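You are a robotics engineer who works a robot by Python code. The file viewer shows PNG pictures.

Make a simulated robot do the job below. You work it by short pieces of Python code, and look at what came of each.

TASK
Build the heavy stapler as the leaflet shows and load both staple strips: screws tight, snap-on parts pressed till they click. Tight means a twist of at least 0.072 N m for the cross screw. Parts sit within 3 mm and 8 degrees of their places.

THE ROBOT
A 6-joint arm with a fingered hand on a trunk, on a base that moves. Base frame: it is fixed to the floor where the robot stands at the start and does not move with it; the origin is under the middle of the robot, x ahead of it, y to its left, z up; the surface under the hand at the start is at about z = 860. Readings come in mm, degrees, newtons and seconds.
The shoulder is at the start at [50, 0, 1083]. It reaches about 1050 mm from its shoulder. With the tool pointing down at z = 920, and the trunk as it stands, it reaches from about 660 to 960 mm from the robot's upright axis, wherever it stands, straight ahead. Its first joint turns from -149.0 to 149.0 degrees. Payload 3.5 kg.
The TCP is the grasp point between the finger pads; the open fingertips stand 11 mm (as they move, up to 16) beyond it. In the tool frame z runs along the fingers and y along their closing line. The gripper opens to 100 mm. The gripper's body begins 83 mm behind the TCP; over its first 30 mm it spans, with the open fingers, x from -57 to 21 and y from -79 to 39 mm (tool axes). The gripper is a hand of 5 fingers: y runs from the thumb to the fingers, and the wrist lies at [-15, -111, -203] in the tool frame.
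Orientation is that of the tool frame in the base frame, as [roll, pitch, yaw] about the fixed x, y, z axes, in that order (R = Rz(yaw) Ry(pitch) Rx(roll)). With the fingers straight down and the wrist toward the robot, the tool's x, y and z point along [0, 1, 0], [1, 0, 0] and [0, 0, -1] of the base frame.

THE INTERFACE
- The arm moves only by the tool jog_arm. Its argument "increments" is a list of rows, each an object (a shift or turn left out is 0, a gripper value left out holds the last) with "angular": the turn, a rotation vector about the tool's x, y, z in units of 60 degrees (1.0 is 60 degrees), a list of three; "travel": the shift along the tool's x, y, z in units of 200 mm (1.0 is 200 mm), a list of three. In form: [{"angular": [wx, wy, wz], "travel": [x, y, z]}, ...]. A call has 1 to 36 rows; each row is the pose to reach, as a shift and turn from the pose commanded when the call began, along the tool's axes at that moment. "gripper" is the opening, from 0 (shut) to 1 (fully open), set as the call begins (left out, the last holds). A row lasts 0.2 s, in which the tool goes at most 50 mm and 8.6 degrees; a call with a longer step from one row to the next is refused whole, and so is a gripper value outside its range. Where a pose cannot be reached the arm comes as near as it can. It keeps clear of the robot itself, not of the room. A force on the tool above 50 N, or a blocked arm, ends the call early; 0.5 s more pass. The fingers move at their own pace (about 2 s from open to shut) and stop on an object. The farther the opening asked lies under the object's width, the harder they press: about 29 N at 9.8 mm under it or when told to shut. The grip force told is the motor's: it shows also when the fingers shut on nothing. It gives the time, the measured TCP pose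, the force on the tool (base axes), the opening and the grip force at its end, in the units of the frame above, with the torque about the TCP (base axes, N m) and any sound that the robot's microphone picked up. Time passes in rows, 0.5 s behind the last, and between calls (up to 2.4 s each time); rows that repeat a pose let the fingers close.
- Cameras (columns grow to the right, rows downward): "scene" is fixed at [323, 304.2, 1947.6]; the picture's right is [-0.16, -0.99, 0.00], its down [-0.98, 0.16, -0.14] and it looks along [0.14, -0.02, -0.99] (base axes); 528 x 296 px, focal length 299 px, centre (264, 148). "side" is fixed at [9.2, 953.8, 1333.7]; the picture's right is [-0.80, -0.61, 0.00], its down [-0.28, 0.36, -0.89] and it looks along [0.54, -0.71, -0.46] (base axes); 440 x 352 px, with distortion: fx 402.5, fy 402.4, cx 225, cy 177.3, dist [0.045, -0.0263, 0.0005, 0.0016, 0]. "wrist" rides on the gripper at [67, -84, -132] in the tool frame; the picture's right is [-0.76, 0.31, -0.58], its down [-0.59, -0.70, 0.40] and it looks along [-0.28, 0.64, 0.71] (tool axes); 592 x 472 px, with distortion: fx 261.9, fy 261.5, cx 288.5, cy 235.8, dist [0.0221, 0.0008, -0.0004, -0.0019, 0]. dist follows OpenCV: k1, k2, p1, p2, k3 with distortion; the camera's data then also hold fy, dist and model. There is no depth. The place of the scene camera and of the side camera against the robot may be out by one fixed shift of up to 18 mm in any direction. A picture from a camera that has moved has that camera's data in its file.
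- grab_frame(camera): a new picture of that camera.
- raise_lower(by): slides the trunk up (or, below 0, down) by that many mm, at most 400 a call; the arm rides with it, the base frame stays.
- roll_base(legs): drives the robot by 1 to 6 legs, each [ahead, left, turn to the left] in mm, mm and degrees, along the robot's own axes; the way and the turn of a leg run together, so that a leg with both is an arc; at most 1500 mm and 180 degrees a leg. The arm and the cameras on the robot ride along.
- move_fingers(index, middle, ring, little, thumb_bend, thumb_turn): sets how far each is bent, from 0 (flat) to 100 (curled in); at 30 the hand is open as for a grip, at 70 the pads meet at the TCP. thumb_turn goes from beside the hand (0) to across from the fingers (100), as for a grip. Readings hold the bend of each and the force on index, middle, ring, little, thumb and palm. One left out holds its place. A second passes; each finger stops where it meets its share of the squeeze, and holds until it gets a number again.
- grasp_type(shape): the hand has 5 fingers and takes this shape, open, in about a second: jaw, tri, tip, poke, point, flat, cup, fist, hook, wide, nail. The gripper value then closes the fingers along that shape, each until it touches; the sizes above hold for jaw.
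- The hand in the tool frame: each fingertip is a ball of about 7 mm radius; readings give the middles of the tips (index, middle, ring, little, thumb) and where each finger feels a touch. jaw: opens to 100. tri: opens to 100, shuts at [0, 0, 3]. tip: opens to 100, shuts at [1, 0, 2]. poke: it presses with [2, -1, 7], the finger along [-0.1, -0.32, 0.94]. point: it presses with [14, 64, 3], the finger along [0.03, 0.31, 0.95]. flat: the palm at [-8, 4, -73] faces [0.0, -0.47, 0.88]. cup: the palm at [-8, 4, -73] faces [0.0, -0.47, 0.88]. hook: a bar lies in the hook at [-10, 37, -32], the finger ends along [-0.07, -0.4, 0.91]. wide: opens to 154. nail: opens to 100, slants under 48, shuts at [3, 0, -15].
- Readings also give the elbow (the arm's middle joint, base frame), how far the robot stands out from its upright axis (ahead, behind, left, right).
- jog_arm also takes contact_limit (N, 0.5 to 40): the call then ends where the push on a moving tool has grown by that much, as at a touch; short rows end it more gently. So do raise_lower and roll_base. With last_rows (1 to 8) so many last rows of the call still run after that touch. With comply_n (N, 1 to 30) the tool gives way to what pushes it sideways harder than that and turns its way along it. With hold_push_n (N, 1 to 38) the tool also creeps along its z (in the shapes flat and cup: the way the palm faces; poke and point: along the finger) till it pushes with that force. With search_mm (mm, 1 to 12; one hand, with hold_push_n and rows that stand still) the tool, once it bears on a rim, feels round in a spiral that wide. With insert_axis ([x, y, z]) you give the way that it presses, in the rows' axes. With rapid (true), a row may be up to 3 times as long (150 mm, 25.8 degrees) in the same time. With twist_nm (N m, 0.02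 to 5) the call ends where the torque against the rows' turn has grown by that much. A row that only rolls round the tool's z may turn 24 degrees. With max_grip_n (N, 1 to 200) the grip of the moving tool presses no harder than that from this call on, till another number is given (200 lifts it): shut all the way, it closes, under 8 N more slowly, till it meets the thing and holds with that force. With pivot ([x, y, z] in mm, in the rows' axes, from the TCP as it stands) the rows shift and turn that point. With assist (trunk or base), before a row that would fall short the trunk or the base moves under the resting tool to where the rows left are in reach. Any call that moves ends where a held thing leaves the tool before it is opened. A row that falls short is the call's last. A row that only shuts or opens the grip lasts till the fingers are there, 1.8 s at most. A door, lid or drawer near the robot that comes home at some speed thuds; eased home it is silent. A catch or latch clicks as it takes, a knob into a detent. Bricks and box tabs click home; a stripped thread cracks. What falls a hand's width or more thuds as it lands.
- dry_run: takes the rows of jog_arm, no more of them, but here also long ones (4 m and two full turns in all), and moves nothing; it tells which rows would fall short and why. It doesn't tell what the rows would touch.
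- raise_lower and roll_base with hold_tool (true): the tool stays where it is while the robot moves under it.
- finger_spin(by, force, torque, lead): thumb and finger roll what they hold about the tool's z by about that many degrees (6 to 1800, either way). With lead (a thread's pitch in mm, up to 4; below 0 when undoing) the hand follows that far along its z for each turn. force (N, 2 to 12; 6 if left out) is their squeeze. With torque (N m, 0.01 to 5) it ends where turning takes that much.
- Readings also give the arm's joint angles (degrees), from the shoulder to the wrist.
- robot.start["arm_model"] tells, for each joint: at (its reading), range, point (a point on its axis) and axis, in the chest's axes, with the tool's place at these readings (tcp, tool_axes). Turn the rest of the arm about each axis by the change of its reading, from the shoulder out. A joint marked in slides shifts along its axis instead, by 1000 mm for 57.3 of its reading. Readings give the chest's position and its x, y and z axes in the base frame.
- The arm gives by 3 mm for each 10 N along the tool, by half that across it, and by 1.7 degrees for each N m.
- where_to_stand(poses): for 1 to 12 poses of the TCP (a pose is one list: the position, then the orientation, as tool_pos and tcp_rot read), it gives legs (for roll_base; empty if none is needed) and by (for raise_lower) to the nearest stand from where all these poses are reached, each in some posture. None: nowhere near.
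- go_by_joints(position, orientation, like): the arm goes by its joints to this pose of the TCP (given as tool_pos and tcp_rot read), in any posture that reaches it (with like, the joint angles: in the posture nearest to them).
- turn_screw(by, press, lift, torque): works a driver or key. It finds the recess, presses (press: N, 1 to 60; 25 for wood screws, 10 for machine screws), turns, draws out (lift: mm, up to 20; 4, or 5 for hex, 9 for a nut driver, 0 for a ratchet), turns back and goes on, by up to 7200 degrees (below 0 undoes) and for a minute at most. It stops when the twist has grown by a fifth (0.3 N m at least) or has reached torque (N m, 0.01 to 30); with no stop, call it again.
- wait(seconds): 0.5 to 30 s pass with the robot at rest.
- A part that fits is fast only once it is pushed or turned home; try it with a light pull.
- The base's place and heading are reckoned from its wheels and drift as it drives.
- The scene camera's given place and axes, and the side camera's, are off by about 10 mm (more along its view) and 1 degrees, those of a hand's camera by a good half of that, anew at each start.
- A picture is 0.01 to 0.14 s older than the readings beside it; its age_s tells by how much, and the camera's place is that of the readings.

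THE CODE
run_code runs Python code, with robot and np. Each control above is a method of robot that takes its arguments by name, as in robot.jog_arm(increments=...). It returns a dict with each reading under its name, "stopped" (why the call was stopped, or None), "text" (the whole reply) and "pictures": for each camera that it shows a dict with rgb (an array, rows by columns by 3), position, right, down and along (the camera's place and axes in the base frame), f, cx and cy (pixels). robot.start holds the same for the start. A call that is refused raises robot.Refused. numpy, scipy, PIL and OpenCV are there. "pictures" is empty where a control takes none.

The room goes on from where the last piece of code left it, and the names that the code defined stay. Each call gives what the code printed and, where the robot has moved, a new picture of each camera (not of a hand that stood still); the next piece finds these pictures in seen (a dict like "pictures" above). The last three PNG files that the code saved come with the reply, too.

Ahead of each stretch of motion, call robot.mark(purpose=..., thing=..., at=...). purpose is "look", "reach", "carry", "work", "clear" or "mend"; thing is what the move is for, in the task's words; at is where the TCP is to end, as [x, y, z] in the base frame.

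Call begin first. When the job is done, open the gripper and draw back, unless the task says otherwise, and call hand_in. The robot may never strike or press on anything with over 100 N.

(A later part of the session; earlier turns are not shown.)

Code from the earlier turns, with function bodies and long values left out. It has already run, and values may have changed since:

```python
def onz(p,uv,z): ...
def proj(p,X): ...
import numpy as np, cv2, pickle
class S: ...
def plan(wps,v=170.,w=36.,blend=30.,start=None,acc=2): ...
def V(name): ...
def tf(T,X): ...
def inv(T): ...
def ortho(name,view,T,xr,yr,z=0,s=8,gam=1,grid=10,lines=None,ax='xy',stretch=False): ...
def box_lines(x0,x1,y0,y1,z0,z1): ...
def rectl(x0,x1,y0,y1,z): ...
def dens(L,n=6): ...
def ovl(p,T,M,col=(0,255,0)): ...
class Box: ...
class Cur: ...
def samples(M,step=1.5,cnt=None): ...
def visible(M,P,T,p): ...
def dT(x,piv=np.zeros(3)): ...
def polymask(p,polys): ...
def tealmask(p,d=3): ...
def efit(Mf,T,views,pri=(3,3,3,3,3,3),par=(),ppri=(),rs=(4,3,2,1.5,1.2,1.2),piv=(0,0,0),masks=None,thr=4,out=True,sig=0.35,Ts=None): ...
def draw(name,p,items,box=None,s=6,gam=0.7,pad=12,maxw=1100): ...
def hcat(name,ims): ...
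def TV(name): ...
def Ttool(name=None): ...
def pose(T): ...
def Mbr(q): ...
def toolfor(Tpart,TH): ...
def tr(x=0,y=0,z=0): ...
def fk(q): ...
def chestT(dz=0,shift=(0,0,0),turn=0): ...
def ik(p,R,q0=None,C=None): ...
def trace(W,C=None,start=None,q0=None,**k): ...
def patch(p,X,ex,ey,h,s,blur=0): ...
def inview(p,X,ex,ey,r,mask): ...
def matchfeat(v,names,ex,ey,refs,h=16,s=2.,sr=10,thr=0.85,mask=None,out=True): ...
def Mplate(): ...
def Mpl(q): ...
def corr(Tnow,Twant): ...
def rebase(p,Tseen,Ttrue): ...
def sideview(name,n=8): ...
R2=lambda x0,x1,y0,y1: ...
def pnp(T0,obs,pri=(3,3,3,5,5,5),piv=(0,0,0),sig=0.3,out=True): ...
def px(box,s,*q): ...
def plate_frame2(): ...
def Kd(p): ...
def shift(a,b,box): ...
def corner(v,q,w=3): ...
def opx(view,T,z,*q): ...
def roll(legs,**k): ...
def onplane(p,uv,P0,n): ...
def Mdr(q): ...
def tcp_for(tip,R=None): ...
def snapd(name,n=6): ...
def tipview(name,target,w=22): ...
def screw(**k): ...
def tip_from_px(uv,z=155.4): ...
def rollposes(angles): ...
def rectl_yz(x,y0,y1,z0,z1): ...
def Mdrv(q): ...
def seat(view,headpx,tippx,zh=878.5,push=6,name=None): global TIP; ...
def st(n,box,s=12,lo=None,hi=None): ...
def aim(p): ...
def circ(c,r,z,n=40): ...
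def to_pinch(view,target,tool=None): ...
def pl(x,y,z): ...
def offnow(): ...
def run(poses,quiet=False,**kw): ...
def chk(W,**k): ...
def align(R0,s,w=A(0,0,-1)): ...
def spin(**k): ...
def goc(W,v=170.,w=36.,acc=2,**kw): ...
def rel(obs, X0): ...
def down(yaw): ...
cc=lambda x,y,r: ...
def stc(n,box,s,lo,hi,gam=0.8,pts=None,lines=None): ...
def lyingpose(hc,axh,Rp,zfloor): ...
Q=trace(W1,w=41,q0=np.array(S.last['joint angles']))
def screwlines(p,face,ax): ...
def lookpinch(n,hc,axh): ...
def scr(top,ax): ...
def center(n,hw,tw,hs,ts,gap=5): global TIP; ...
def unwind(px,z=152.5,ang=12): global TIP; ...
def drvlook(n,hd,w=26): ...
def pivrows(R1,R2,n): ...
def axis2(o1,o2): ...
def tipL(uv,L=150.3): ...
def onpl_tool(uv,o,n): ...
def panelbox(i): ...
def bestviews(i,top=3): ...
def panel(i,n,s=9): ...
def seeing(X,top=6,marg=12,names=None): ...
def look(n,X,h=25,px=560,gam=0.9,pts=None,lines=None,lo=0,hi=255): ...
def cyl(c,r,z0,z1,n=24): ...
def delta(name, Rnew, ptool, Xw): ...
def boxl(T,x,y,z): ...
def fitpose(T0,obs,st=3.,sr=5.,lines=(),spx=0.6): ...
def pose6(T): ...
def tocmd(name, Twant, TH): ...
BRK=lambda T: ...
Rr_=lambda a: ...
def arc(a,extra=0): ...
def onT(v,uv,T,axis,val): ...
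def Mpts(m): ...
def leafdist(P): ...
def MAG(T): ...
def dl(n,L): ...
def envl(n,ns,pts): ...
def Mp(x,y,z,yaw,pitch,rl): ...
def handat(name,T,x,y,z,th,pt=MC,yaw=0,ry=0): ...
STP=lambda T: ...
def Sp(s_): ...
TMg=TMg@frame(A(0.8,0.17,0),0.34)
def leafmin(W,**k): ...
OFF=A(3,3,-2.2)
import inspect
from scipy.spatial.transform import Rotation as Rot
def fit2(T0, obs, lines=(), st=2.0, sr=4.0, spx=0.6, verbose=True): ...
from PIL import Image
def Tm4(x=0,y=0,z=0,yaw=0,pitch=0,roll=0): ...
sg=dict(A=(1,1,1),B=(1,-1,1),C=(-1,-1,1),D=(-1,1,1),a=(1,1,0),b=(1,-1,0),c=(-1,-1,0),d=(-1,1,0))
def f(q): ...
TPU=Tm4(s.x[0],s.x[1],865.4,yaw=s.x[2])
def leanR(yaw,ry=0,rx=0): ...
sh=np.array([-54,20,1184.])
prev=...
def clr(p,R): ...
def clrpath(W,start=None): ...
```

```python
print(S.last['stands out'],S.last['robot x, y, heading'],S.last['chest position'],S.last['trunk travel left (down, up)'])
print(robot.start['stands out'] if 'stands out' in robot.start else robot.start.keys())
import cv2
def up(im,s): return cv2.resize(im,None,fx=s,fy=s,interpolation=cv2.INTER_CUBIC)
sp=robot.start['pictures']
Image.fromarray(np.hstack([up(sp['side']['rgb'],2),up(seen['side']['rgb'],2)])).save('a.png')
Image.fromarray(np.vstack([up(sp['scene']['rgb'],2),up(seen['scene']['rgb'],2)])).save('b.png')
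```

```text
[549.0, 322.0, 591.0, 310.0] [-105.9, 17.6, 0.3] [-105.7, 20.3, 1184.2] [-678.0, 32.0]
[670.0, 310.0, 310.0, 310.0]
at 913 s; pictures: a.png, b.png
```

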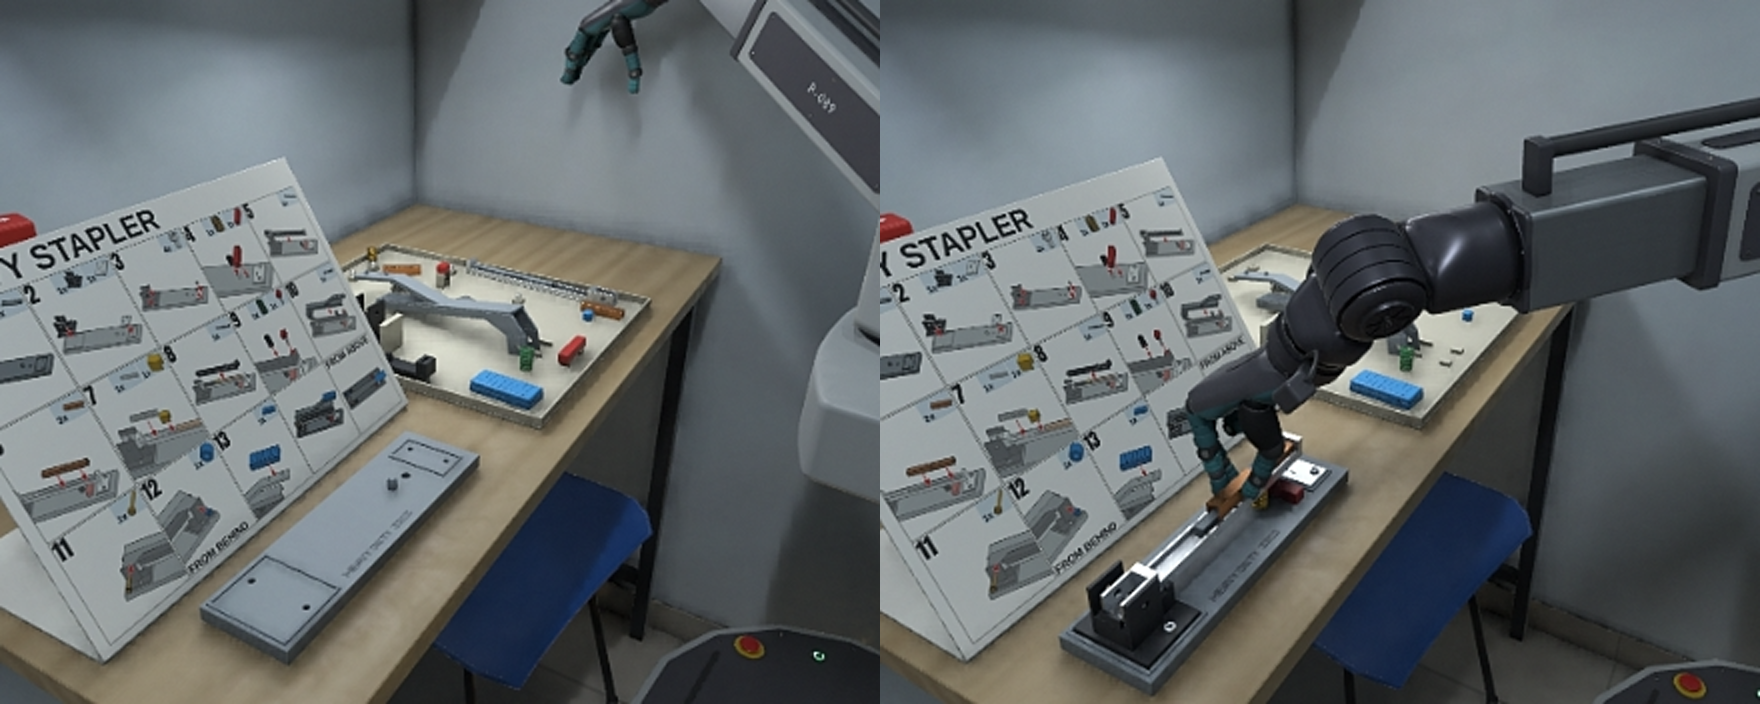

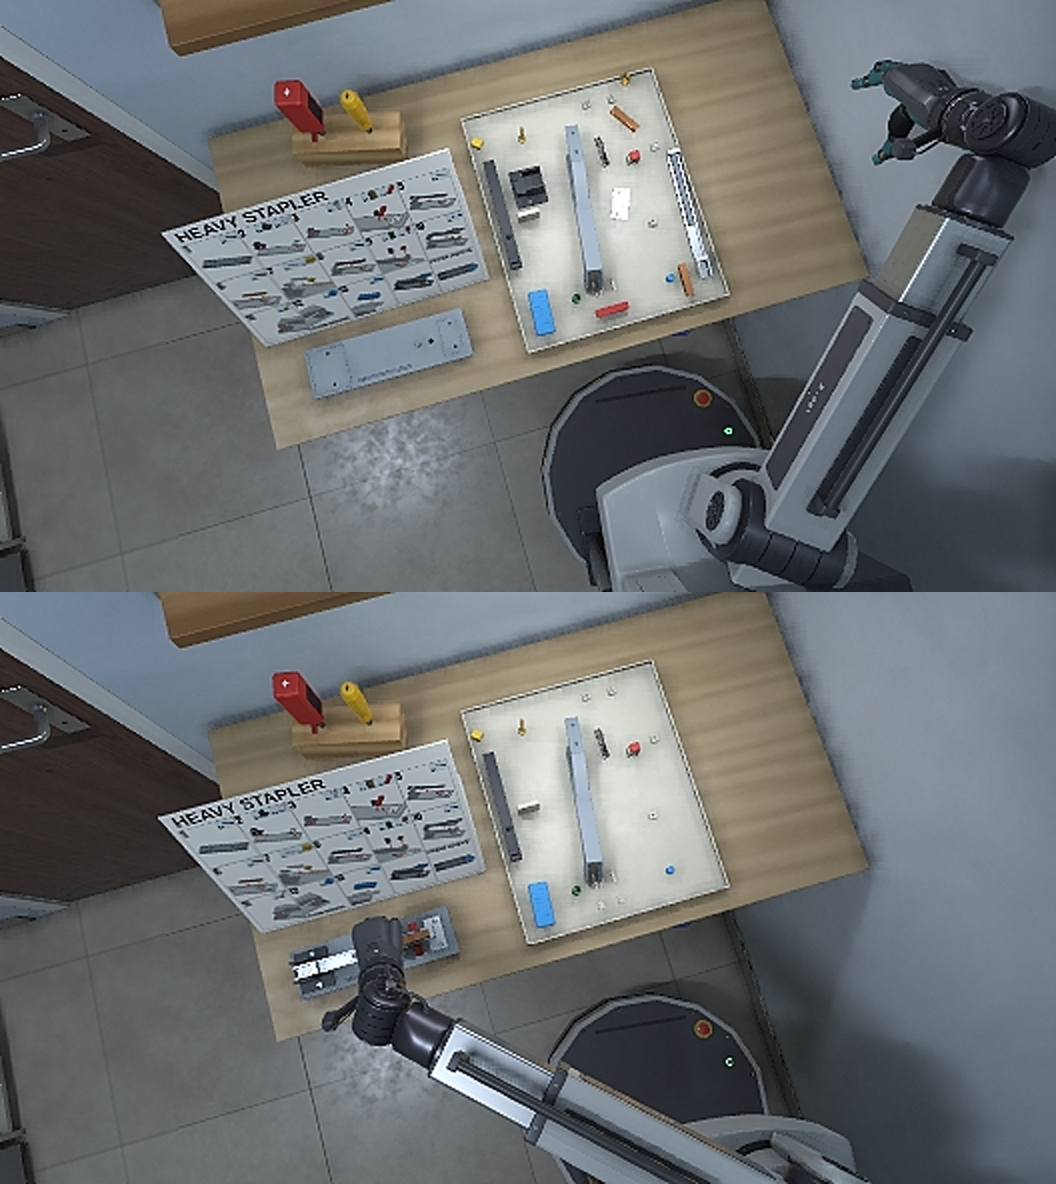

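```python
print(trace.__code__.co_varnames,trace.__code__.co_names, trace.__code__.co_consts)
print([(j.get('range') if isinstance(j,dict) else j) for j in robot.start['arm_model']['joints']] if 'joints' in robot.start['arm_model'] else robot.start['arm_model'])
Rp=leanR(146,-18)
def p6(p,R): return [float(x) for x in np.r_[p,Rot.from_matrix(R).as_euler('xyz',degrees=True)]]
print(robot.where_to_stand(poses=[p6((758,326,880),Rp),p6((718,100,876),down(97)),p6((389,592,918),leanR(9,-18)),p6((384,630,918),down(9))]))
```

```text
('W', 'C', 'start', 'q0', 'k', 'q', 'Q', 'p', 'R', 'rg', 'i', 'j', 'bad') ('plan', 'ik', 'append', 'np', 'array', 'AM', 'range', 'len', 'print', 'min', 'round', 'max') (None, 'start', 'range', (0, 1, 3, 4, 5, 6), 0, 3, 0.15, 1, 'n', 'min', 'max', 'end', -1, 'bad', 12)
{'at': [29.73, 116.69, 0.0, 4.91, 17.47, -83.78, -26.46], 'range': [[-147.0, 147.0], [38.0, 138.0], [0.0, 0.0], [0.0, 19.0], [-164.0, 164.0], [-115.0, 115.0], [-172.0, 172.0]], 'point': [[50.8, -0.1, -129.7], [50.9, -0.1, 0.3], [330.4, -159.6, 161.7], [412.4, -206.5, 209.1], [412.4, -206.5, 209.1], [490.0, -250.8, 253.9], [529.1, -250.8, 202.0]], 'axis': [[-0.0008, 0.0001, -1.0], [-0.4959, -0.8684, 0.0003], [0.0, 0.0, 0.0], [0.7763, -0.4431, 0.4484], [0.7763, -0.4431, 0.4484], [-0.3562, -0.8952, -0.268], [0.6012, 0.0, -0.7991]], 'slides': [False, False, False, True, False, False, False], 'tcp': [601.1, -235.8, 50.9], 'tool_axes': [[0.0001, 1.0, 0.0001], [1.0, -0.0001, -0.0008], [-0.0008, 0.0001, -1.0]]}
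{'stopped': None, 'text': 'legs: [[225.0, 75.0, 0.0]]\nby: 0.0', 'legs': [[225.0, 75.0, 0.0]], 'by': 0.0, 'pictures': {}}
at 913 s; pictures: scene, wrist, side
```

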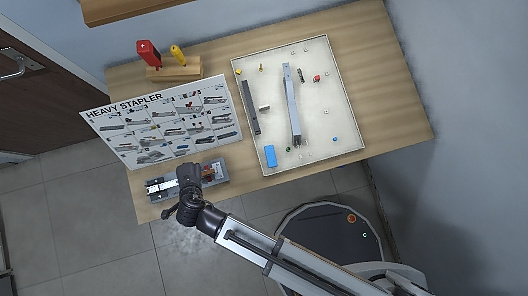

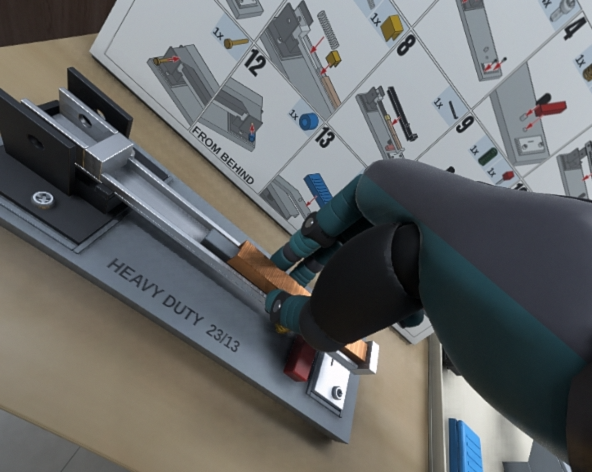

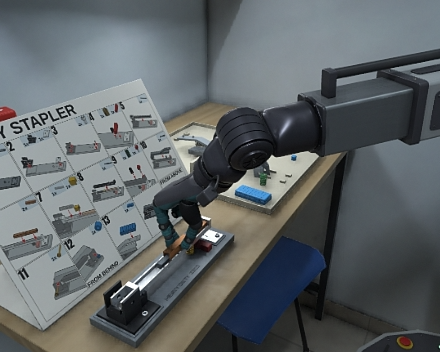

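```python
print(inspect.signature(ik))
Cn=np.array([14.3,21,1184.2])
Rp=leanR(146,-18)
W=[(S.cp+np.array([0,0,35]),S.cR),(np.array([440,430,975.]),down(25)),(np.array([560,280,985.]),leanR(75,-4)),(np.array([700,290,965.]),leanR(125,-14)),(np.array([752,322,915.]),Rp),(np.array([757,325,879.]),Rp)]
Q=trace(W,C=Cn)
print(Q)
```

```text
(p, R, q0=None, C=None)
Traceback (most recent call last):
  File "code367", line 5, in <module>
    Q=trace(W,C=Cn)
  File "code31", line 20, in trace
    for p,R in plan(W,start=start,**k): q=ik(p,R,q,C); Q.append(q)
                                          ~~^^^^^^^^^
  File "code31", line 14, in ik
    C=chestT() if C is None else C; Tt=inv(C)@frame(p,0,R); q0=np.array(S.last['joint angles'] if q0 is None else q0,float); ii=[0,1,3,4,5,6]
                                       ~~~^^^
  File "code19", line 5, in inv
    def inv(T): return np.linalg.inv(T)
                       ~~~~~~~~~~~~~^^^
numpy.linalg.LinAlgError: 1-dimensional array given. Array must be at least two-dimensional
at 913 s; pictures: none, as the robot has not moved
```

```python
def chestAt(dx=0,dy=0,dz=0):
    C=chestT().copy(); C[:3,3]+=(dx,dy,dz); return C
Q=trace(W,C=chestAt(120))
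print(Q[::2])
```

```text
n 25 min [ -65.6   82.2    0.    -2.5  -32.8  -96.8 -137.8] max [-13.3  90.3   0.   17.8  39.4 -52.1  63. ] end [ -14.8   82.2    0.    17.8   38.4  -95.9 -137.8] bad [(4, 3), (5, 3), (6, 3), (7, 3), (8, 3), (9, 3), (10, 3), (11, 3)]
[[ -65.59   84.8     0.      3.36  -32.83  -65.65   62.99]
 [ -62.37   87.88    0.      1.74  -29.76  -64.61   54.93]
 [ -54.43   88.82    0.     -1.    -22.21  -58.34   38.78]
 [ -44.77   89.4     0.     -2.38   -8.88  -53.     13.76]
 [ -34.54   89.74    0.     -2.3     8.51  -53.02  -16.97]
 [ -25.02   90.13    0.     -1.14   22.87  -59.54  -44.51]
 [ -17.99   90.26    0.      1.02   31.44  -68.5   -65.96]
 [ -15.47   89.56    0.      4.01   36.17  -74.9   -82.39]
 [ -14.1    88.98    0.      7.21   38.72  -81.48  -96.98]
 [ -13.36   88.56    0.     10.49   39.44  -88.2  -110.53]
 [ -13.66   86.97    0.     13.88   39.38  -93.66 -123.78]
 [ -14.6    84.2     0.     16.99   38.67  -96.83 -135.17]
 [ -14.82   82.18    0.     17.81   38.37  -95.94 -137.77]]
at 913 s; pictures: none, as the robot has not moved
```

```python
p0=S.cp.copy(); R0=S.cR.copy()
robot.mark(purpose='clear',thing='second staple strip',at=[float(x) for x in p0+np.array([0,0,35])+OFF])
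r=run([(p0,R0)],gripper=0.24)
if r['stopped'] is None:
    r=goc([(p0+np.array([0,0,35]),R0)],v=80)
snapd('s0')
a=ortho('o.png','s0',TMg,(70,240),(-25,25),z=16,s=7)
```

```text
t 914.8 pos [395.7, 545.6, 919.3] rot [-179.9, 0.5, 101.6] F [-0.6, 0.6, -0.5] T [-0.04, -0.01, 0.0] w 23.8 gf 0.0 stop None
    mean force: [0.3, 0.07, 0.16] | joints allow a turn about the tool's z of: [100.0, -170.0]
    meas-cmd [ 3.88  2.62 -2.87] [0.26 0.03 0.34] q [-54.8, 84.3, 0.0, 7.0, -28.8, -59.2, 52.6] chest z 1184.2
t 916.0 pos [394.1, 545.4, 954.6] rot [-179.8, 0.7, 101.3] F [-1.1, 0.4, -0.3] T [0.0, 0.03, 0.0] w 23.8 gf 0.1 stop None
    joints allow a turn about the tool's z of: [90.0, -170.0]
    meas-cmd [ 2.28  2.42 -2.57] [0.04 0.09 0.04] q [-54.9, 87.6, 0.0, 6.9, -28.3, -62.6, 51.2] chest z 1184.2
at 916 s; pictures: scene, wrist, side, o.png
```

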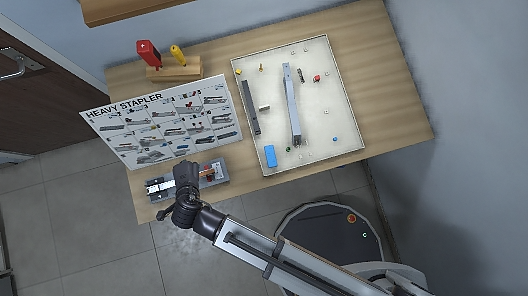

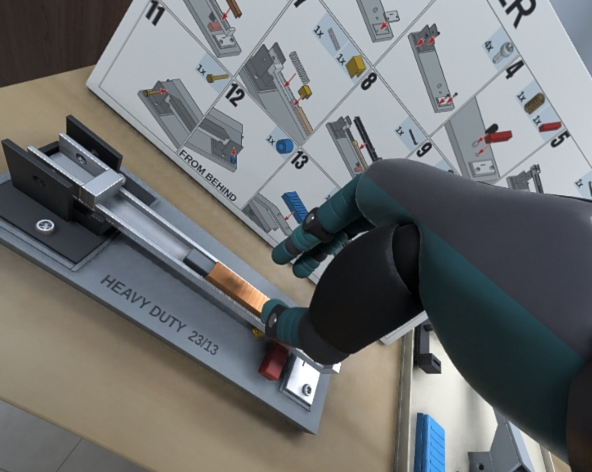

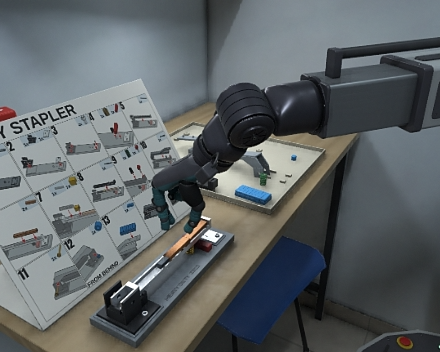

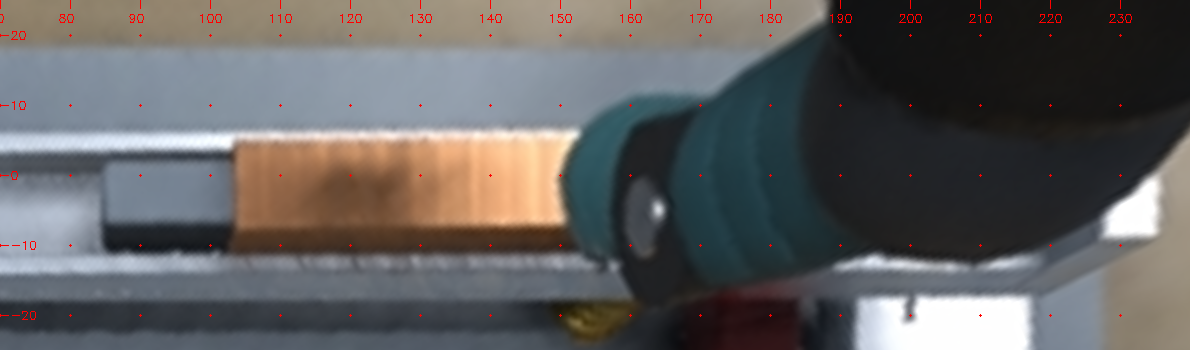

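```python
W=[(np.array([435,430,975.]),down(25)),(np.array([520,265,985.]),leanR(70,-2)),(np.array([600,262,975.]),leanR(105,-8))]
print(clrpath(W)); Q=trace(W)
robot.mark(purpose='reach',thing='yellow pusher',at=[757,325,878])
r=goc(W,v=200,w=45)
if r['stopped'] is None:
    r=robot.grasp_type(shape='tip'); print(r['stopped'],r['grip_width'])
    r=roll([[120,0,0]]); print(r['stopped'],r['robot x, y, heading'],r['tool_pos'],r['tcp_rot'],S.cp)
snapd('s1')
```

```text
{'dmin': np.int64(518), 'dmax': np.int64(683), 'wrist': np.int64(223), 'cam': np.int64(215), 'hand': np.int64(39), 'icam': 15, 'n': 17}
n 17 min [-54.1  87.9   0.    2.2 -27.5 -85.6 -98.3] max [-10.9  90.3   0.   11.7  37.7 -52.4  49.2] end [-10.9  89.5   0.   11.7  37.7 -85.6 -98.3] bad []
t 919.4 pos [604.2, 265.1, 972.3] rot [179.8, 8.2, -164.9] F [0.0, 0.4, -0.4] T [-0.02, -0.01, 0.0] w 23.8 gf 0.1 stop None
    joints allow a turn about the tool's z of: [230.0, -60.0]
    meas-cmd [ 4.2  3.1 -2.7] [ 0.24 -0.14  0.13] q [-11.0, 89.2, 0.0, 11.9, 38.0, -85.3, -98.5] chest z 1183.6
None 99.6
t 921.6 pos [722.5, 265.1, 971.3] rot [179.8, 8.2, -165.0] F [0.5, -0.7, -0.1] T [-0.02, 0.0, 0.0] w 99.7 gf 0.1 stop None
[17.8, 21.0, 0.0] [14.4, 18.7, 1183.5] [1.0, 0.0026, 0.0013] [ 0.24 -0.14  0.03]
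None [17.8, 21.0, 0.0] [722.5, 265.1, 971.3] [179.8, 8.2, -165.0] [719.5 262.1 973.5]
at 922 s; pictures: scene, wrist, side
```

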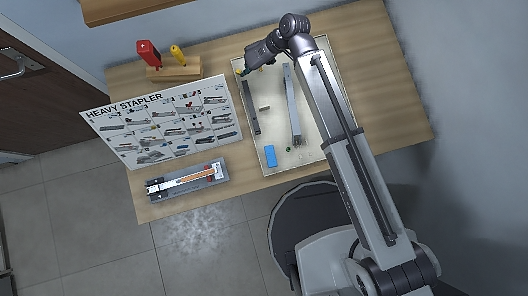

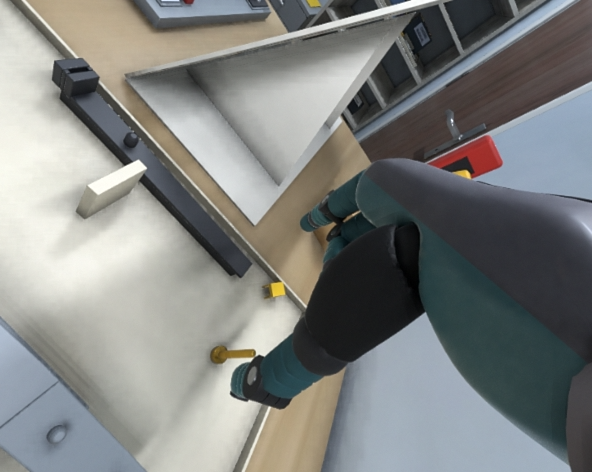

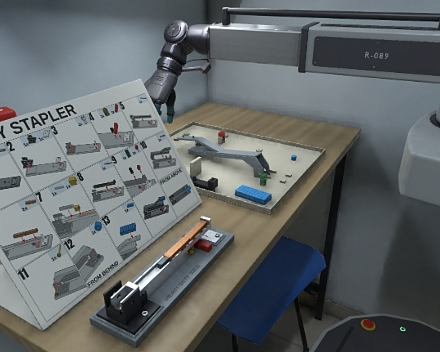

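```python
sh=np.array([65,19,1184.])
PL,PW,PH=17.6,13.7,15.2
def PUS(T): return boxl(T,(-PL/2,PL/2),(-PW/2,PW/2),(0,PH))
def Pp(k): s=sg[k]; return np.array([s[0]*PL/2,s[1]*PW/2,s[2]*PH])
X=tf(TPU,(0,0,7))
hcat('a.png',[look('s1',X,h=25,px=600,lines=PUS(TPU)),look('s1',X,h=25,px=600)])
```

```text
at 922 s; pictures: a.png
```

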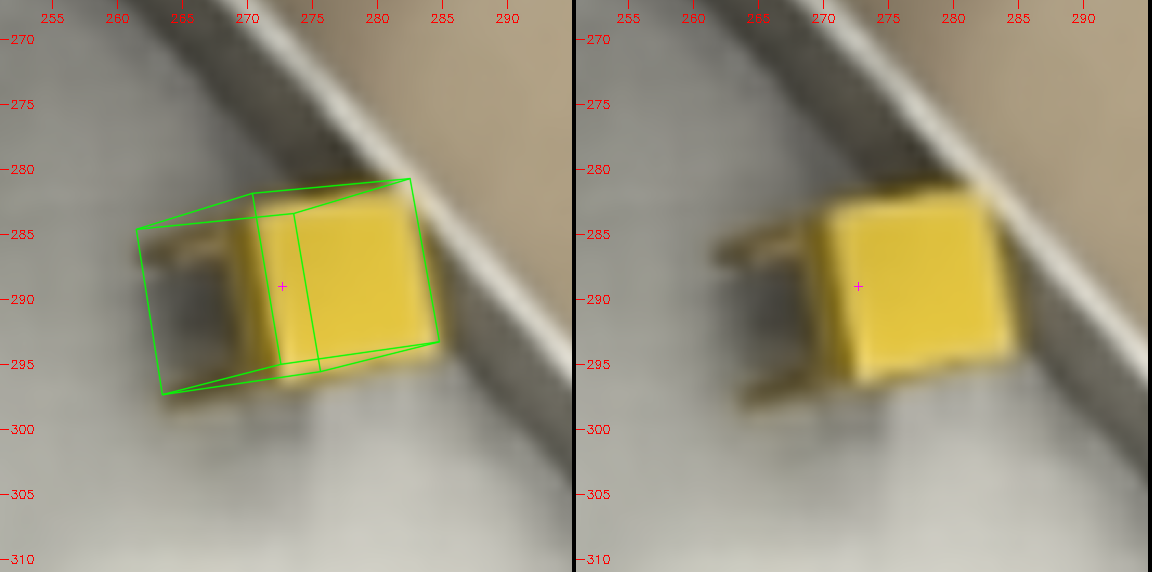

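```python
obs=[('s1',Pp('D'),(270.3,282.8)),('s1',Pp('A'),(282.5,281.7)),('s1',Pp('B'),(285.2,294.3)),('s1',Pp('C'),(272.7,296.6)),('s1',Pp('d'),(261.5,285.8)),('s1',Pp('c'),(263.7,298.7))]
TPU1=fit2(TPU,obs,st=(3,3,0.3),sr=(0.2,0.2,3)); print(pose6(TPU1))
Rp=leanR(145,-18)
HT=np.array([0.5,-0.5,3.0])   # middle between the two balls in the tip shape
Xg=tf(TPU1,(-2.5,0,PH-3.8))
p=delta('s1',Rp,HT,Xg+np.array([0,0,20])); print(p)
W=[(np.array([745,305,945.]),leanR(130,-14)),(p,Rp)]
print(clrpath(W)); Q=trace(W)
robot.mark(purpose='reach',thing='yellow pusher',at=[float(x) for x in Xg])
r=goc(W,v=110,w=40,gripper=0.20)
snapd('s2')
print(r['fingertips'])
X=tf(TPU1,(0,0,14))
hcat('a.png',[look('s2',X,h=35,px=700,lines=PUS(TPU1)),look('s2',X,h=35,px=700)])
```

```text
dq [-0.11 -1.23  0.01 -0.   -0.01  0.72] sd [0.43 0.27 0.3  0.2  0.2  1.36] res [ 0.1  0.3  0.1  0.  -0.3 -0.   0.1 -0.3  0.   0.  -0.1 -0.1]
[763.3  329.51 865.41  -0.    -0.01  54.95]
[756.71 324.41 901.76]
{'dmin': np.int64(688), 'dmax': np.int64(786), 'wrist': np.int64(180), 'cam': np.int64(202), 'hand': np.int64(78), 'icam': 1, 'n': 8}
n 8 min [ -14.9   83.8    0.    11.9   37.9  -96.6 -135.9] max [-11.2  89.2   0.   17.5  39.  -86.  -99.9] end [ -14.9   83.8    0.    17.5   38.7  -96.6 -135.9] bad []
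t 924.3 pos [760.5, 327.3, 901.2] rot [179.7, 18.1, -125.1] F [0.1, 0.3, -0.1] T [0.0, 0.0, -0.02] w 22.9 gf 0.3 stop None
    joints allow a turn about the tool's z of: [120.0, -40.0]
    meas-cmd [ 3.79  2.89 -0.56] [ 0.25  0.18 -0.01] q [-14.9, 83.8, 0.0, 17.8, 39.0, -96.6, -135.8] chest z 1182.5
[[0.0, 17.3, 4.1], [-9.0, -12.2, -32.1], [-24.0, -16.3, -40.9], [-33.2, -15.4, -49.2], [-0.2, -18.0, 2.4]]
at 924 s; pictures: scene, wrist, side, a.png
```

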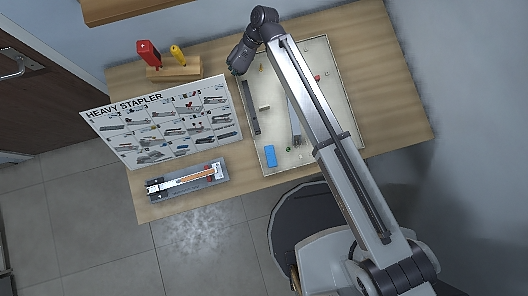

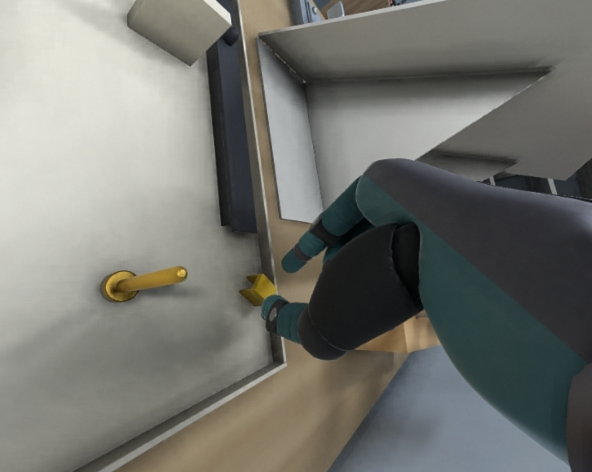

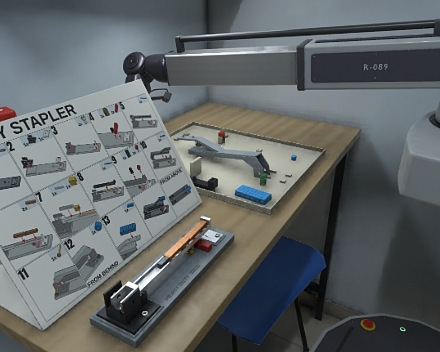

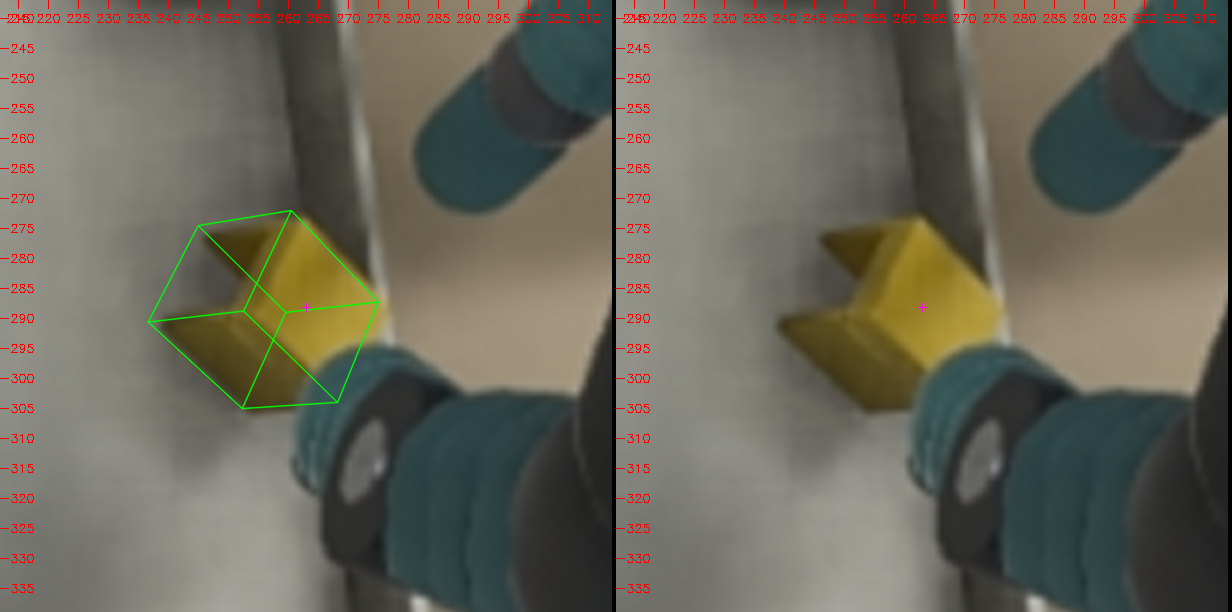

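```python
obs=[('s2',Pp('D'),(262.8,272.6)),('s2',Pp('C'),(253.3,289.5)),('s2',Pp('A'),(277,288)),('s2',Pp('d'),(245.5,276)),('s2',Pp('c'),(238.5,291.3)),('s2',Pp('b'),(254,305.7))]
TPU2=fit2(TPU1,obs,st=(3,3,0.8),sr=(0.2,0.2,3)); print(pose6(TPU2))
for uv in [(270,245),(272.3,265),(274.5,280)]: print('rim top',tf(inv(TPU2),onz(V('s2'),uv,874)))
for uv in [(258.5,245),(260.3,262)]: print('rim foot',tf(inv(TPU2),onz(V('s2'),uv,TPU2[2,3])))
Tt=Ttool('s2'); print('balls',tf(inv(TPU2)@Tt,np.array([0,17.3,4.1])),tf(inv(TPU2)@Tt,np.array([-0.2,-18,2.4])))
print(proj(V('s2'),tf(Tt,np.array([0,17.3,4.1]))),proj(V('s2'),tf(Tt,np.array([-0.2,-18,2.4]))))
```

```text
dq [ 1.27  0.19  0.3  -0.01 -0.03  0.04] sd [0.59 0.5  0.72 0.2  0.2  0.97] res [-0.8  0.3  0.8  0.1 -0.6  0.   0.9 -0.6 -0.3  0.1 -0.2  0. ]
[763.88 330.65 865.71  -0.01  -0.03  54.98]
rim top [-7.84 35.75  8.3 ]
rim top [ 2.34 24.09  8.29]
rim top [10.25 15.88  8.29]
rim foot [-11.71  34.21   0.01]
rim foot [-2.98 24.18  0.01]
balls [-2.75 17.11 32.06] [ -3.08 -18.2   33.57]
[290.79 263.54] [274.69 308.89]
at 924 s; pictures: none, as the robot has not moved
```

```python
Xg=tf(TPU2,(-2.5,-0.5,11.4))
p=delta('s2',S.cR,np.array([0,-0.35,3.2]),Xg); print(p,S.cp)
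p0=S.cp.copy(); R0=S.cR.copy()
pm=p+np.array([0,0,12])
r=run([((p0+pm)/2,R0),(pm,R0),(p+np.array([0,0,8]),R0),(p+np.array([0,0,5]),R0),(p+np.array([0,0,2.5]),R0),(p,R0)],gripper=0.16,contact_limit=2.0)
snapd('s3'); print(r['fingertips'])
X=tf(TPU2,(0,0,10))
Tt=Ttool('s3'); ft=np.array(r['fingertips']); print('balls',tf(inv(TPU2)@Tt,ft[0]),tf(inv(TPU2)@Tt,ft[4]))
hcat('a.png',[look('s3',X,h=30,px=700,lines=PUS(TPU2)),look('s3',X,h=30,px=700)])
```

```text
[756.99 324.87 880.33] [756.71 324.41 901.76]
t 925.8 pos [761.6, 328.0, 886.9] rot [179.7, 18.1, -125.1] F [0.3, 0.5, -0.1] T [0.0, -0.01, 0.0] w 14.9 gf 0.0 stop stopped in row 5: the force on the tool changed by as much as was asked; the commanded pose now lies on the row's line, as far along as the tool got
    joints allow a turn about the tool's z of: [120.0, -30.0] | stopped in row 5: the force on the tool changed by as much as was asked; the commanded pose now lies on the row's line, as far along as the tool got
    meas-cmd [ 3.   3.  -2.2] [ 0.25  0.18 -0.01] q [-14.9, 82.9, 0.0, 17.9, 38.9, -95.9, -136.4] chest z 1182.5
[[0.9, 15.1, 2.8], [-9.0, -12.2, -32.1], [-23.8, -17.5, -41.2], [-33.2, -15.4, -49.2], [0.2, -16.6, 3.3]]
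balls [-2.92 14.39 18.74] [ -2.13 -17.31  18.33]
at 926 s; pictures: scene, wrist, side, a.png
```

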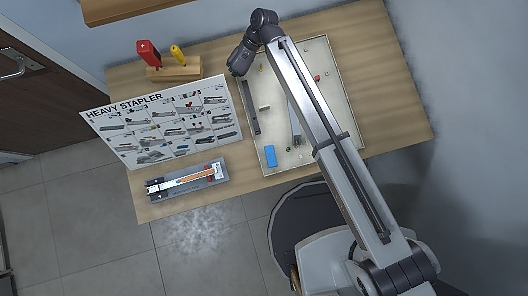

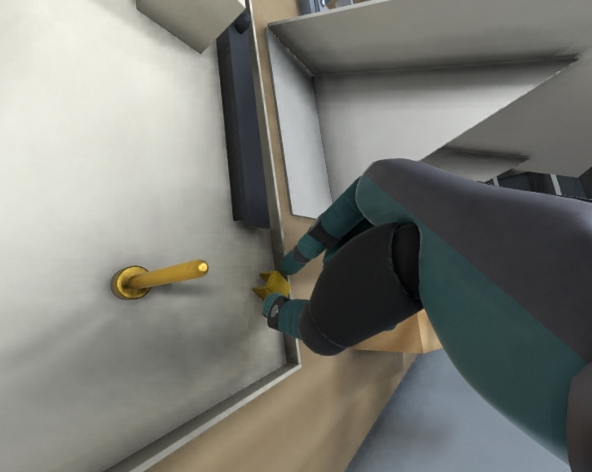

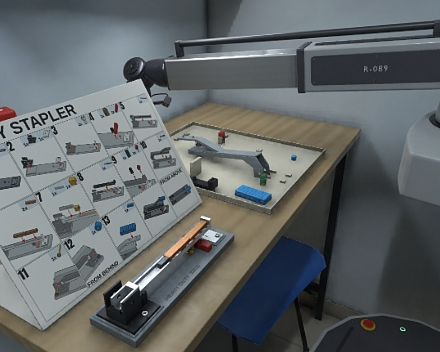

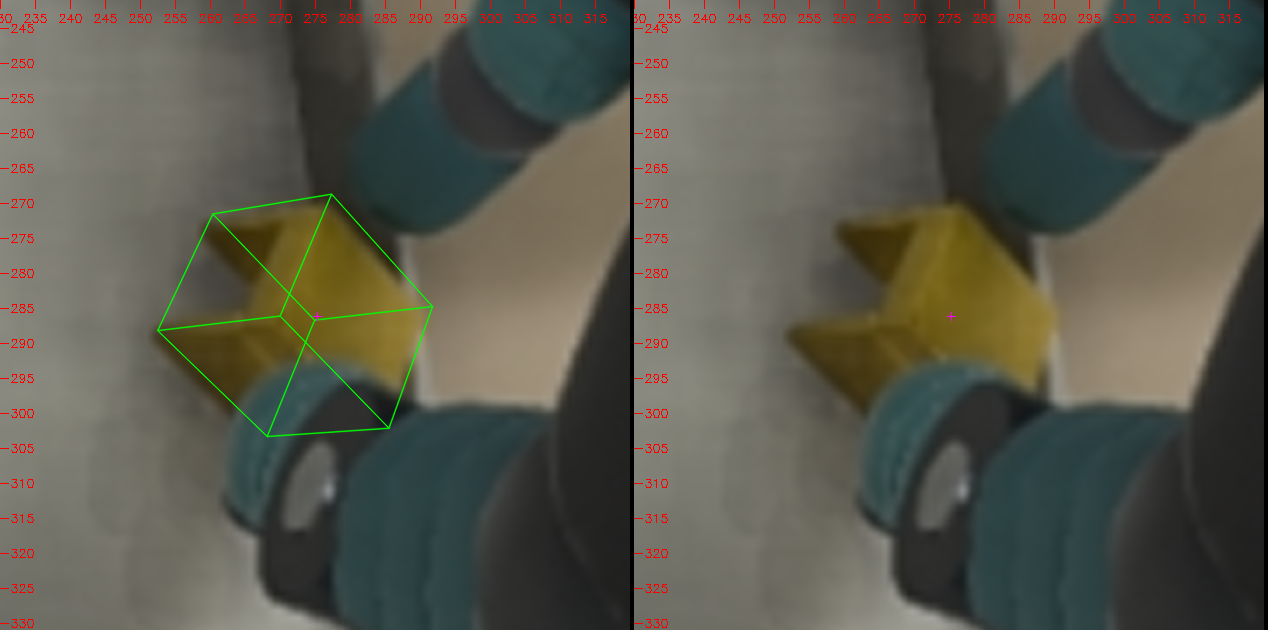

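```python
obs=[('s3',Pp('D'),(276.8,269.8)),('s3',Pp('A'),(291,286)),('s3',Pp('d'),(258.5,273)),('s3',Pp('c'),(251.3,289))]
TPU3=fit2(TPU2,obs,st=(3,3,0.8),sr=(0.2,0.2,1)); print(pose6(TPU3))
print('balls',tf(inv(TPU3)@Tt,ft[0]),tf(inv(TPU3)@Tt,ft[4]))
Xg=tf(TPU3,(-2.5,-0.8,11.3))
p=delta('s3',S.cR,np.array([0.5,-0.7,3.1]),Xg); print(p,S.cp)
p0=S.cp.copy(); R0=S.cR.copy()
r=run([(p0+(p-p0)*np.array([min(1,2*t),min(1,2*t),t]),R0) for t in (0.25,0.5,0.75,1.0)],contact_limit=3.0)
snapd('s4'); print(r['fingertips'])
Tt=Ttool('s4'); ft=np.array(r['fingertips']); print('balls',tf(inv(TPU3)@Tt,ft[0]),tf(inv(TPU3)@Tt,ft[4]))
hcat('a.png',[look('s4',X,h=30,px=700,lines=PUS(TPU3)),look('s4',X,h=30,px=700)])
```

```text
dq [-0.45 -1.31  0.02 -0.01  0.01 -0.15] sd [0.64 0.58 0.72 0.2  0.2  0.79] res [-0.5  0.  -0.2 -0.   0.8 -0.4 -0.   0.4]
[764.69 329.53 865.73  -0.02  -0.02  54.83]
balls [-2.52 15.69 18.73] [ -1.64 -16.01  18.31]
[758.89 324.21 881.91] [758.6 325.  889.1]
t 927.1 pos [761.2, 326.1, 880.5] rot [179.7, 18.1, -125.1] F [0.0, -0.5, 0.3] T [-0.02, -0.02, 0.02] w 15.0 gf 0.1 stop None
    touch: [[-4.6, 18.8, 9.9], -, -, -, -] | joints allow a turn about the tool's z of: [120.0, -30.0]
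    meas-cmd [ 2.31  1.89 -1.41] [ 0.25  0.18 -0.01] q [-14.8, 82.4, 0.0, 18.0, 38.8, -95.5, -136.8] chest z 1182.5
[[0.9, 15.1, 2.8], [-9.0, -12.2, -32.1], [-23.8, -17.5, -41.2], [-33.2, -15.4, -49.2], [0.2, -16.6, 3.3]]
balls [-3.84 15.06 11.84] [ -2.95 -16.63  11.41]
at 927 s; pictures: scene, wrist, side, a.png
```

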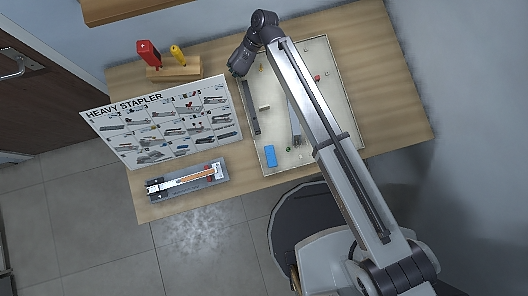

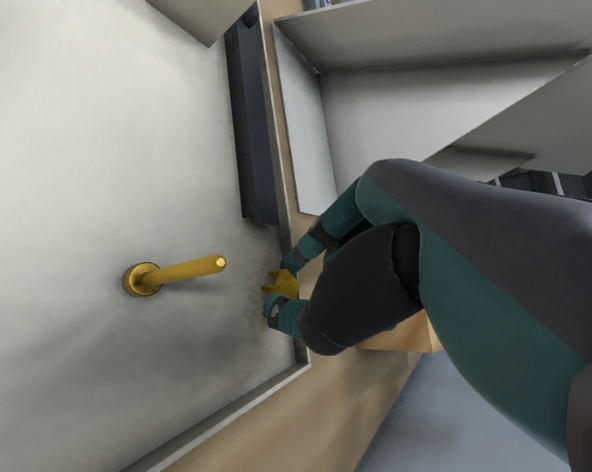

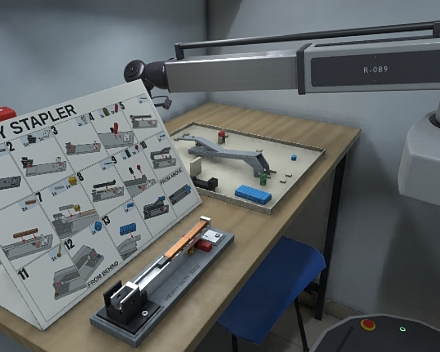

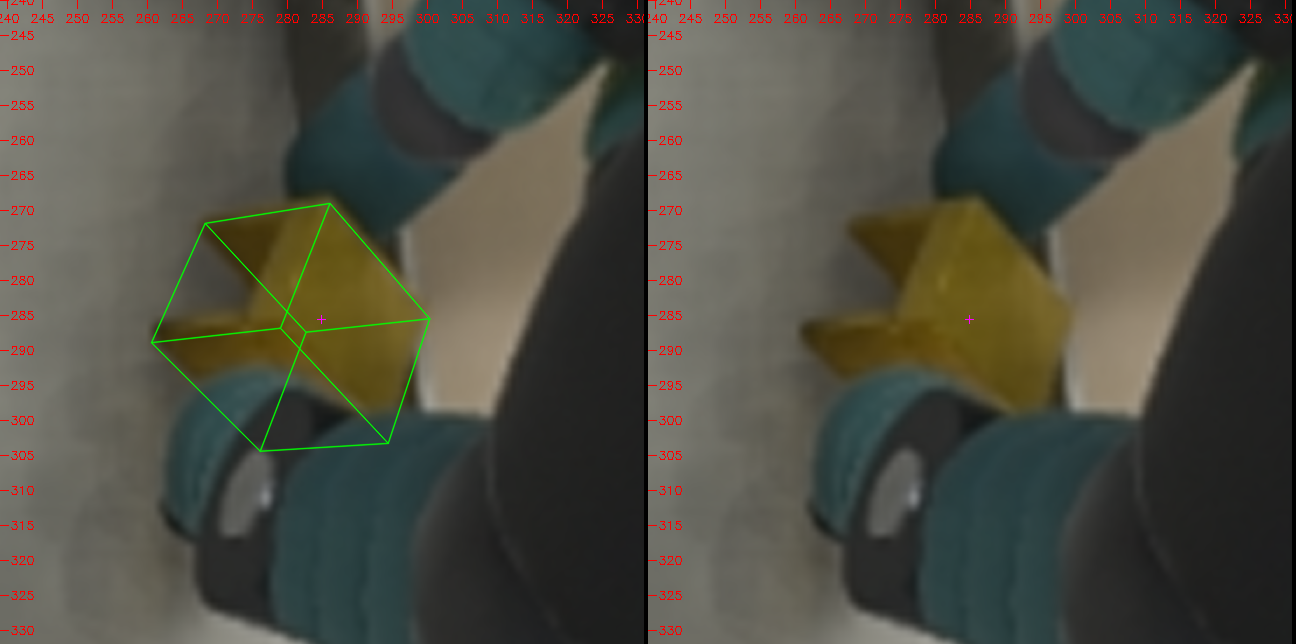

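```python
p0=S.cp.copy(); R0=S.cR.copy()
yp=TPU3[:3,1]
r=run([(p0-yp*0.5,R0),(p0-yp*0.5,R0),(p0-yp*0.5,R0)],gripper=0.0,max_grip_n=7)
print(r['fingertips'],r['finger forces'])
snapd('s5')
if r['stopped'] is None and r['grip_width']>5:
    robot.mark(purpose='carry',thing='yellow pusher',at=[389,592,918])
    r=run([(p0-yp*0.5+np.array([0,0,z]),R0) for z in (3,8,16,26,34)])
    snapd('s6'); print(r['fingertips'])
    X=tf(Ttool('s6'),(0,0,6))
    hcat('a.png',[look('s5',tf(Ttool('s5'),(0,0,6)),h=22,px=700,gam=0.7),look('s6',X,h=22,px=700,gam=0.7)])
```

```text
t 928.6 pos [761.1, 326.2, 880.3] rot [179.7, 18.1, -125.1] F [0.5, -0.6, -0.3] T [-0.02, -0.01, 0.02] w 17.3 gf 7.1 stop None
    mean force: [-0.29, -0.17, 0.18] | touch: [[0.4, 8.3, 3.3], -, -, -, [-0.3, -6.3, 4.2]] | joints allow a turn about the tool's z of: [120.0, -30.0]
    meas-cmd [ 1.81  2.28 -1.61] [ 0.25  0.18 -0.01] q [-14.8, 82.3, 0.0, 17.9, 38.8, -95.5, -136.8] chest z 1182.5
[[1.3, 11.9, 2.1], [-8.3, -16.1, -42.8], [-23.0, -19.1, -48.9], [-31.2, -18.7, -59.5], [-0.7, -12.5, 3.5]] [6.6, 0.0, 0.0, 0.0, 6.5, 0.1]
t 930.0 pos [761.4, 325.5, 913.7] rot [179.7, 18.1, -125.1] F [-0.1, 0.2, 0.0] T [-0.02, 0.0, 0.0] w 17.3 gf 6.4 stop None
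    touch: [[0.9, 8.1, 2.4], -, -, -, [-0.4, -5.5, 3.5]] | joints allow a turn about the tool's z of: [290.0, -40.0]
    meas-cmd [ 2.11  1.58 -2.21] [ 0.25  0.18 -0.01] q [-14.7, 84.8, 0.0, 17.7, 39.0, -97.4, -135.4] chest z 1182.5
[[1.3, 11.9, 2.1], [-8.6, -14.6, -49.4], [-23.2, -19.7, -55.6], [-31.8, -16.5, -62.2], [-0.7, -12.5, 3.5]]
at 930 s; pictures: scene, wrist, side, a.png
```

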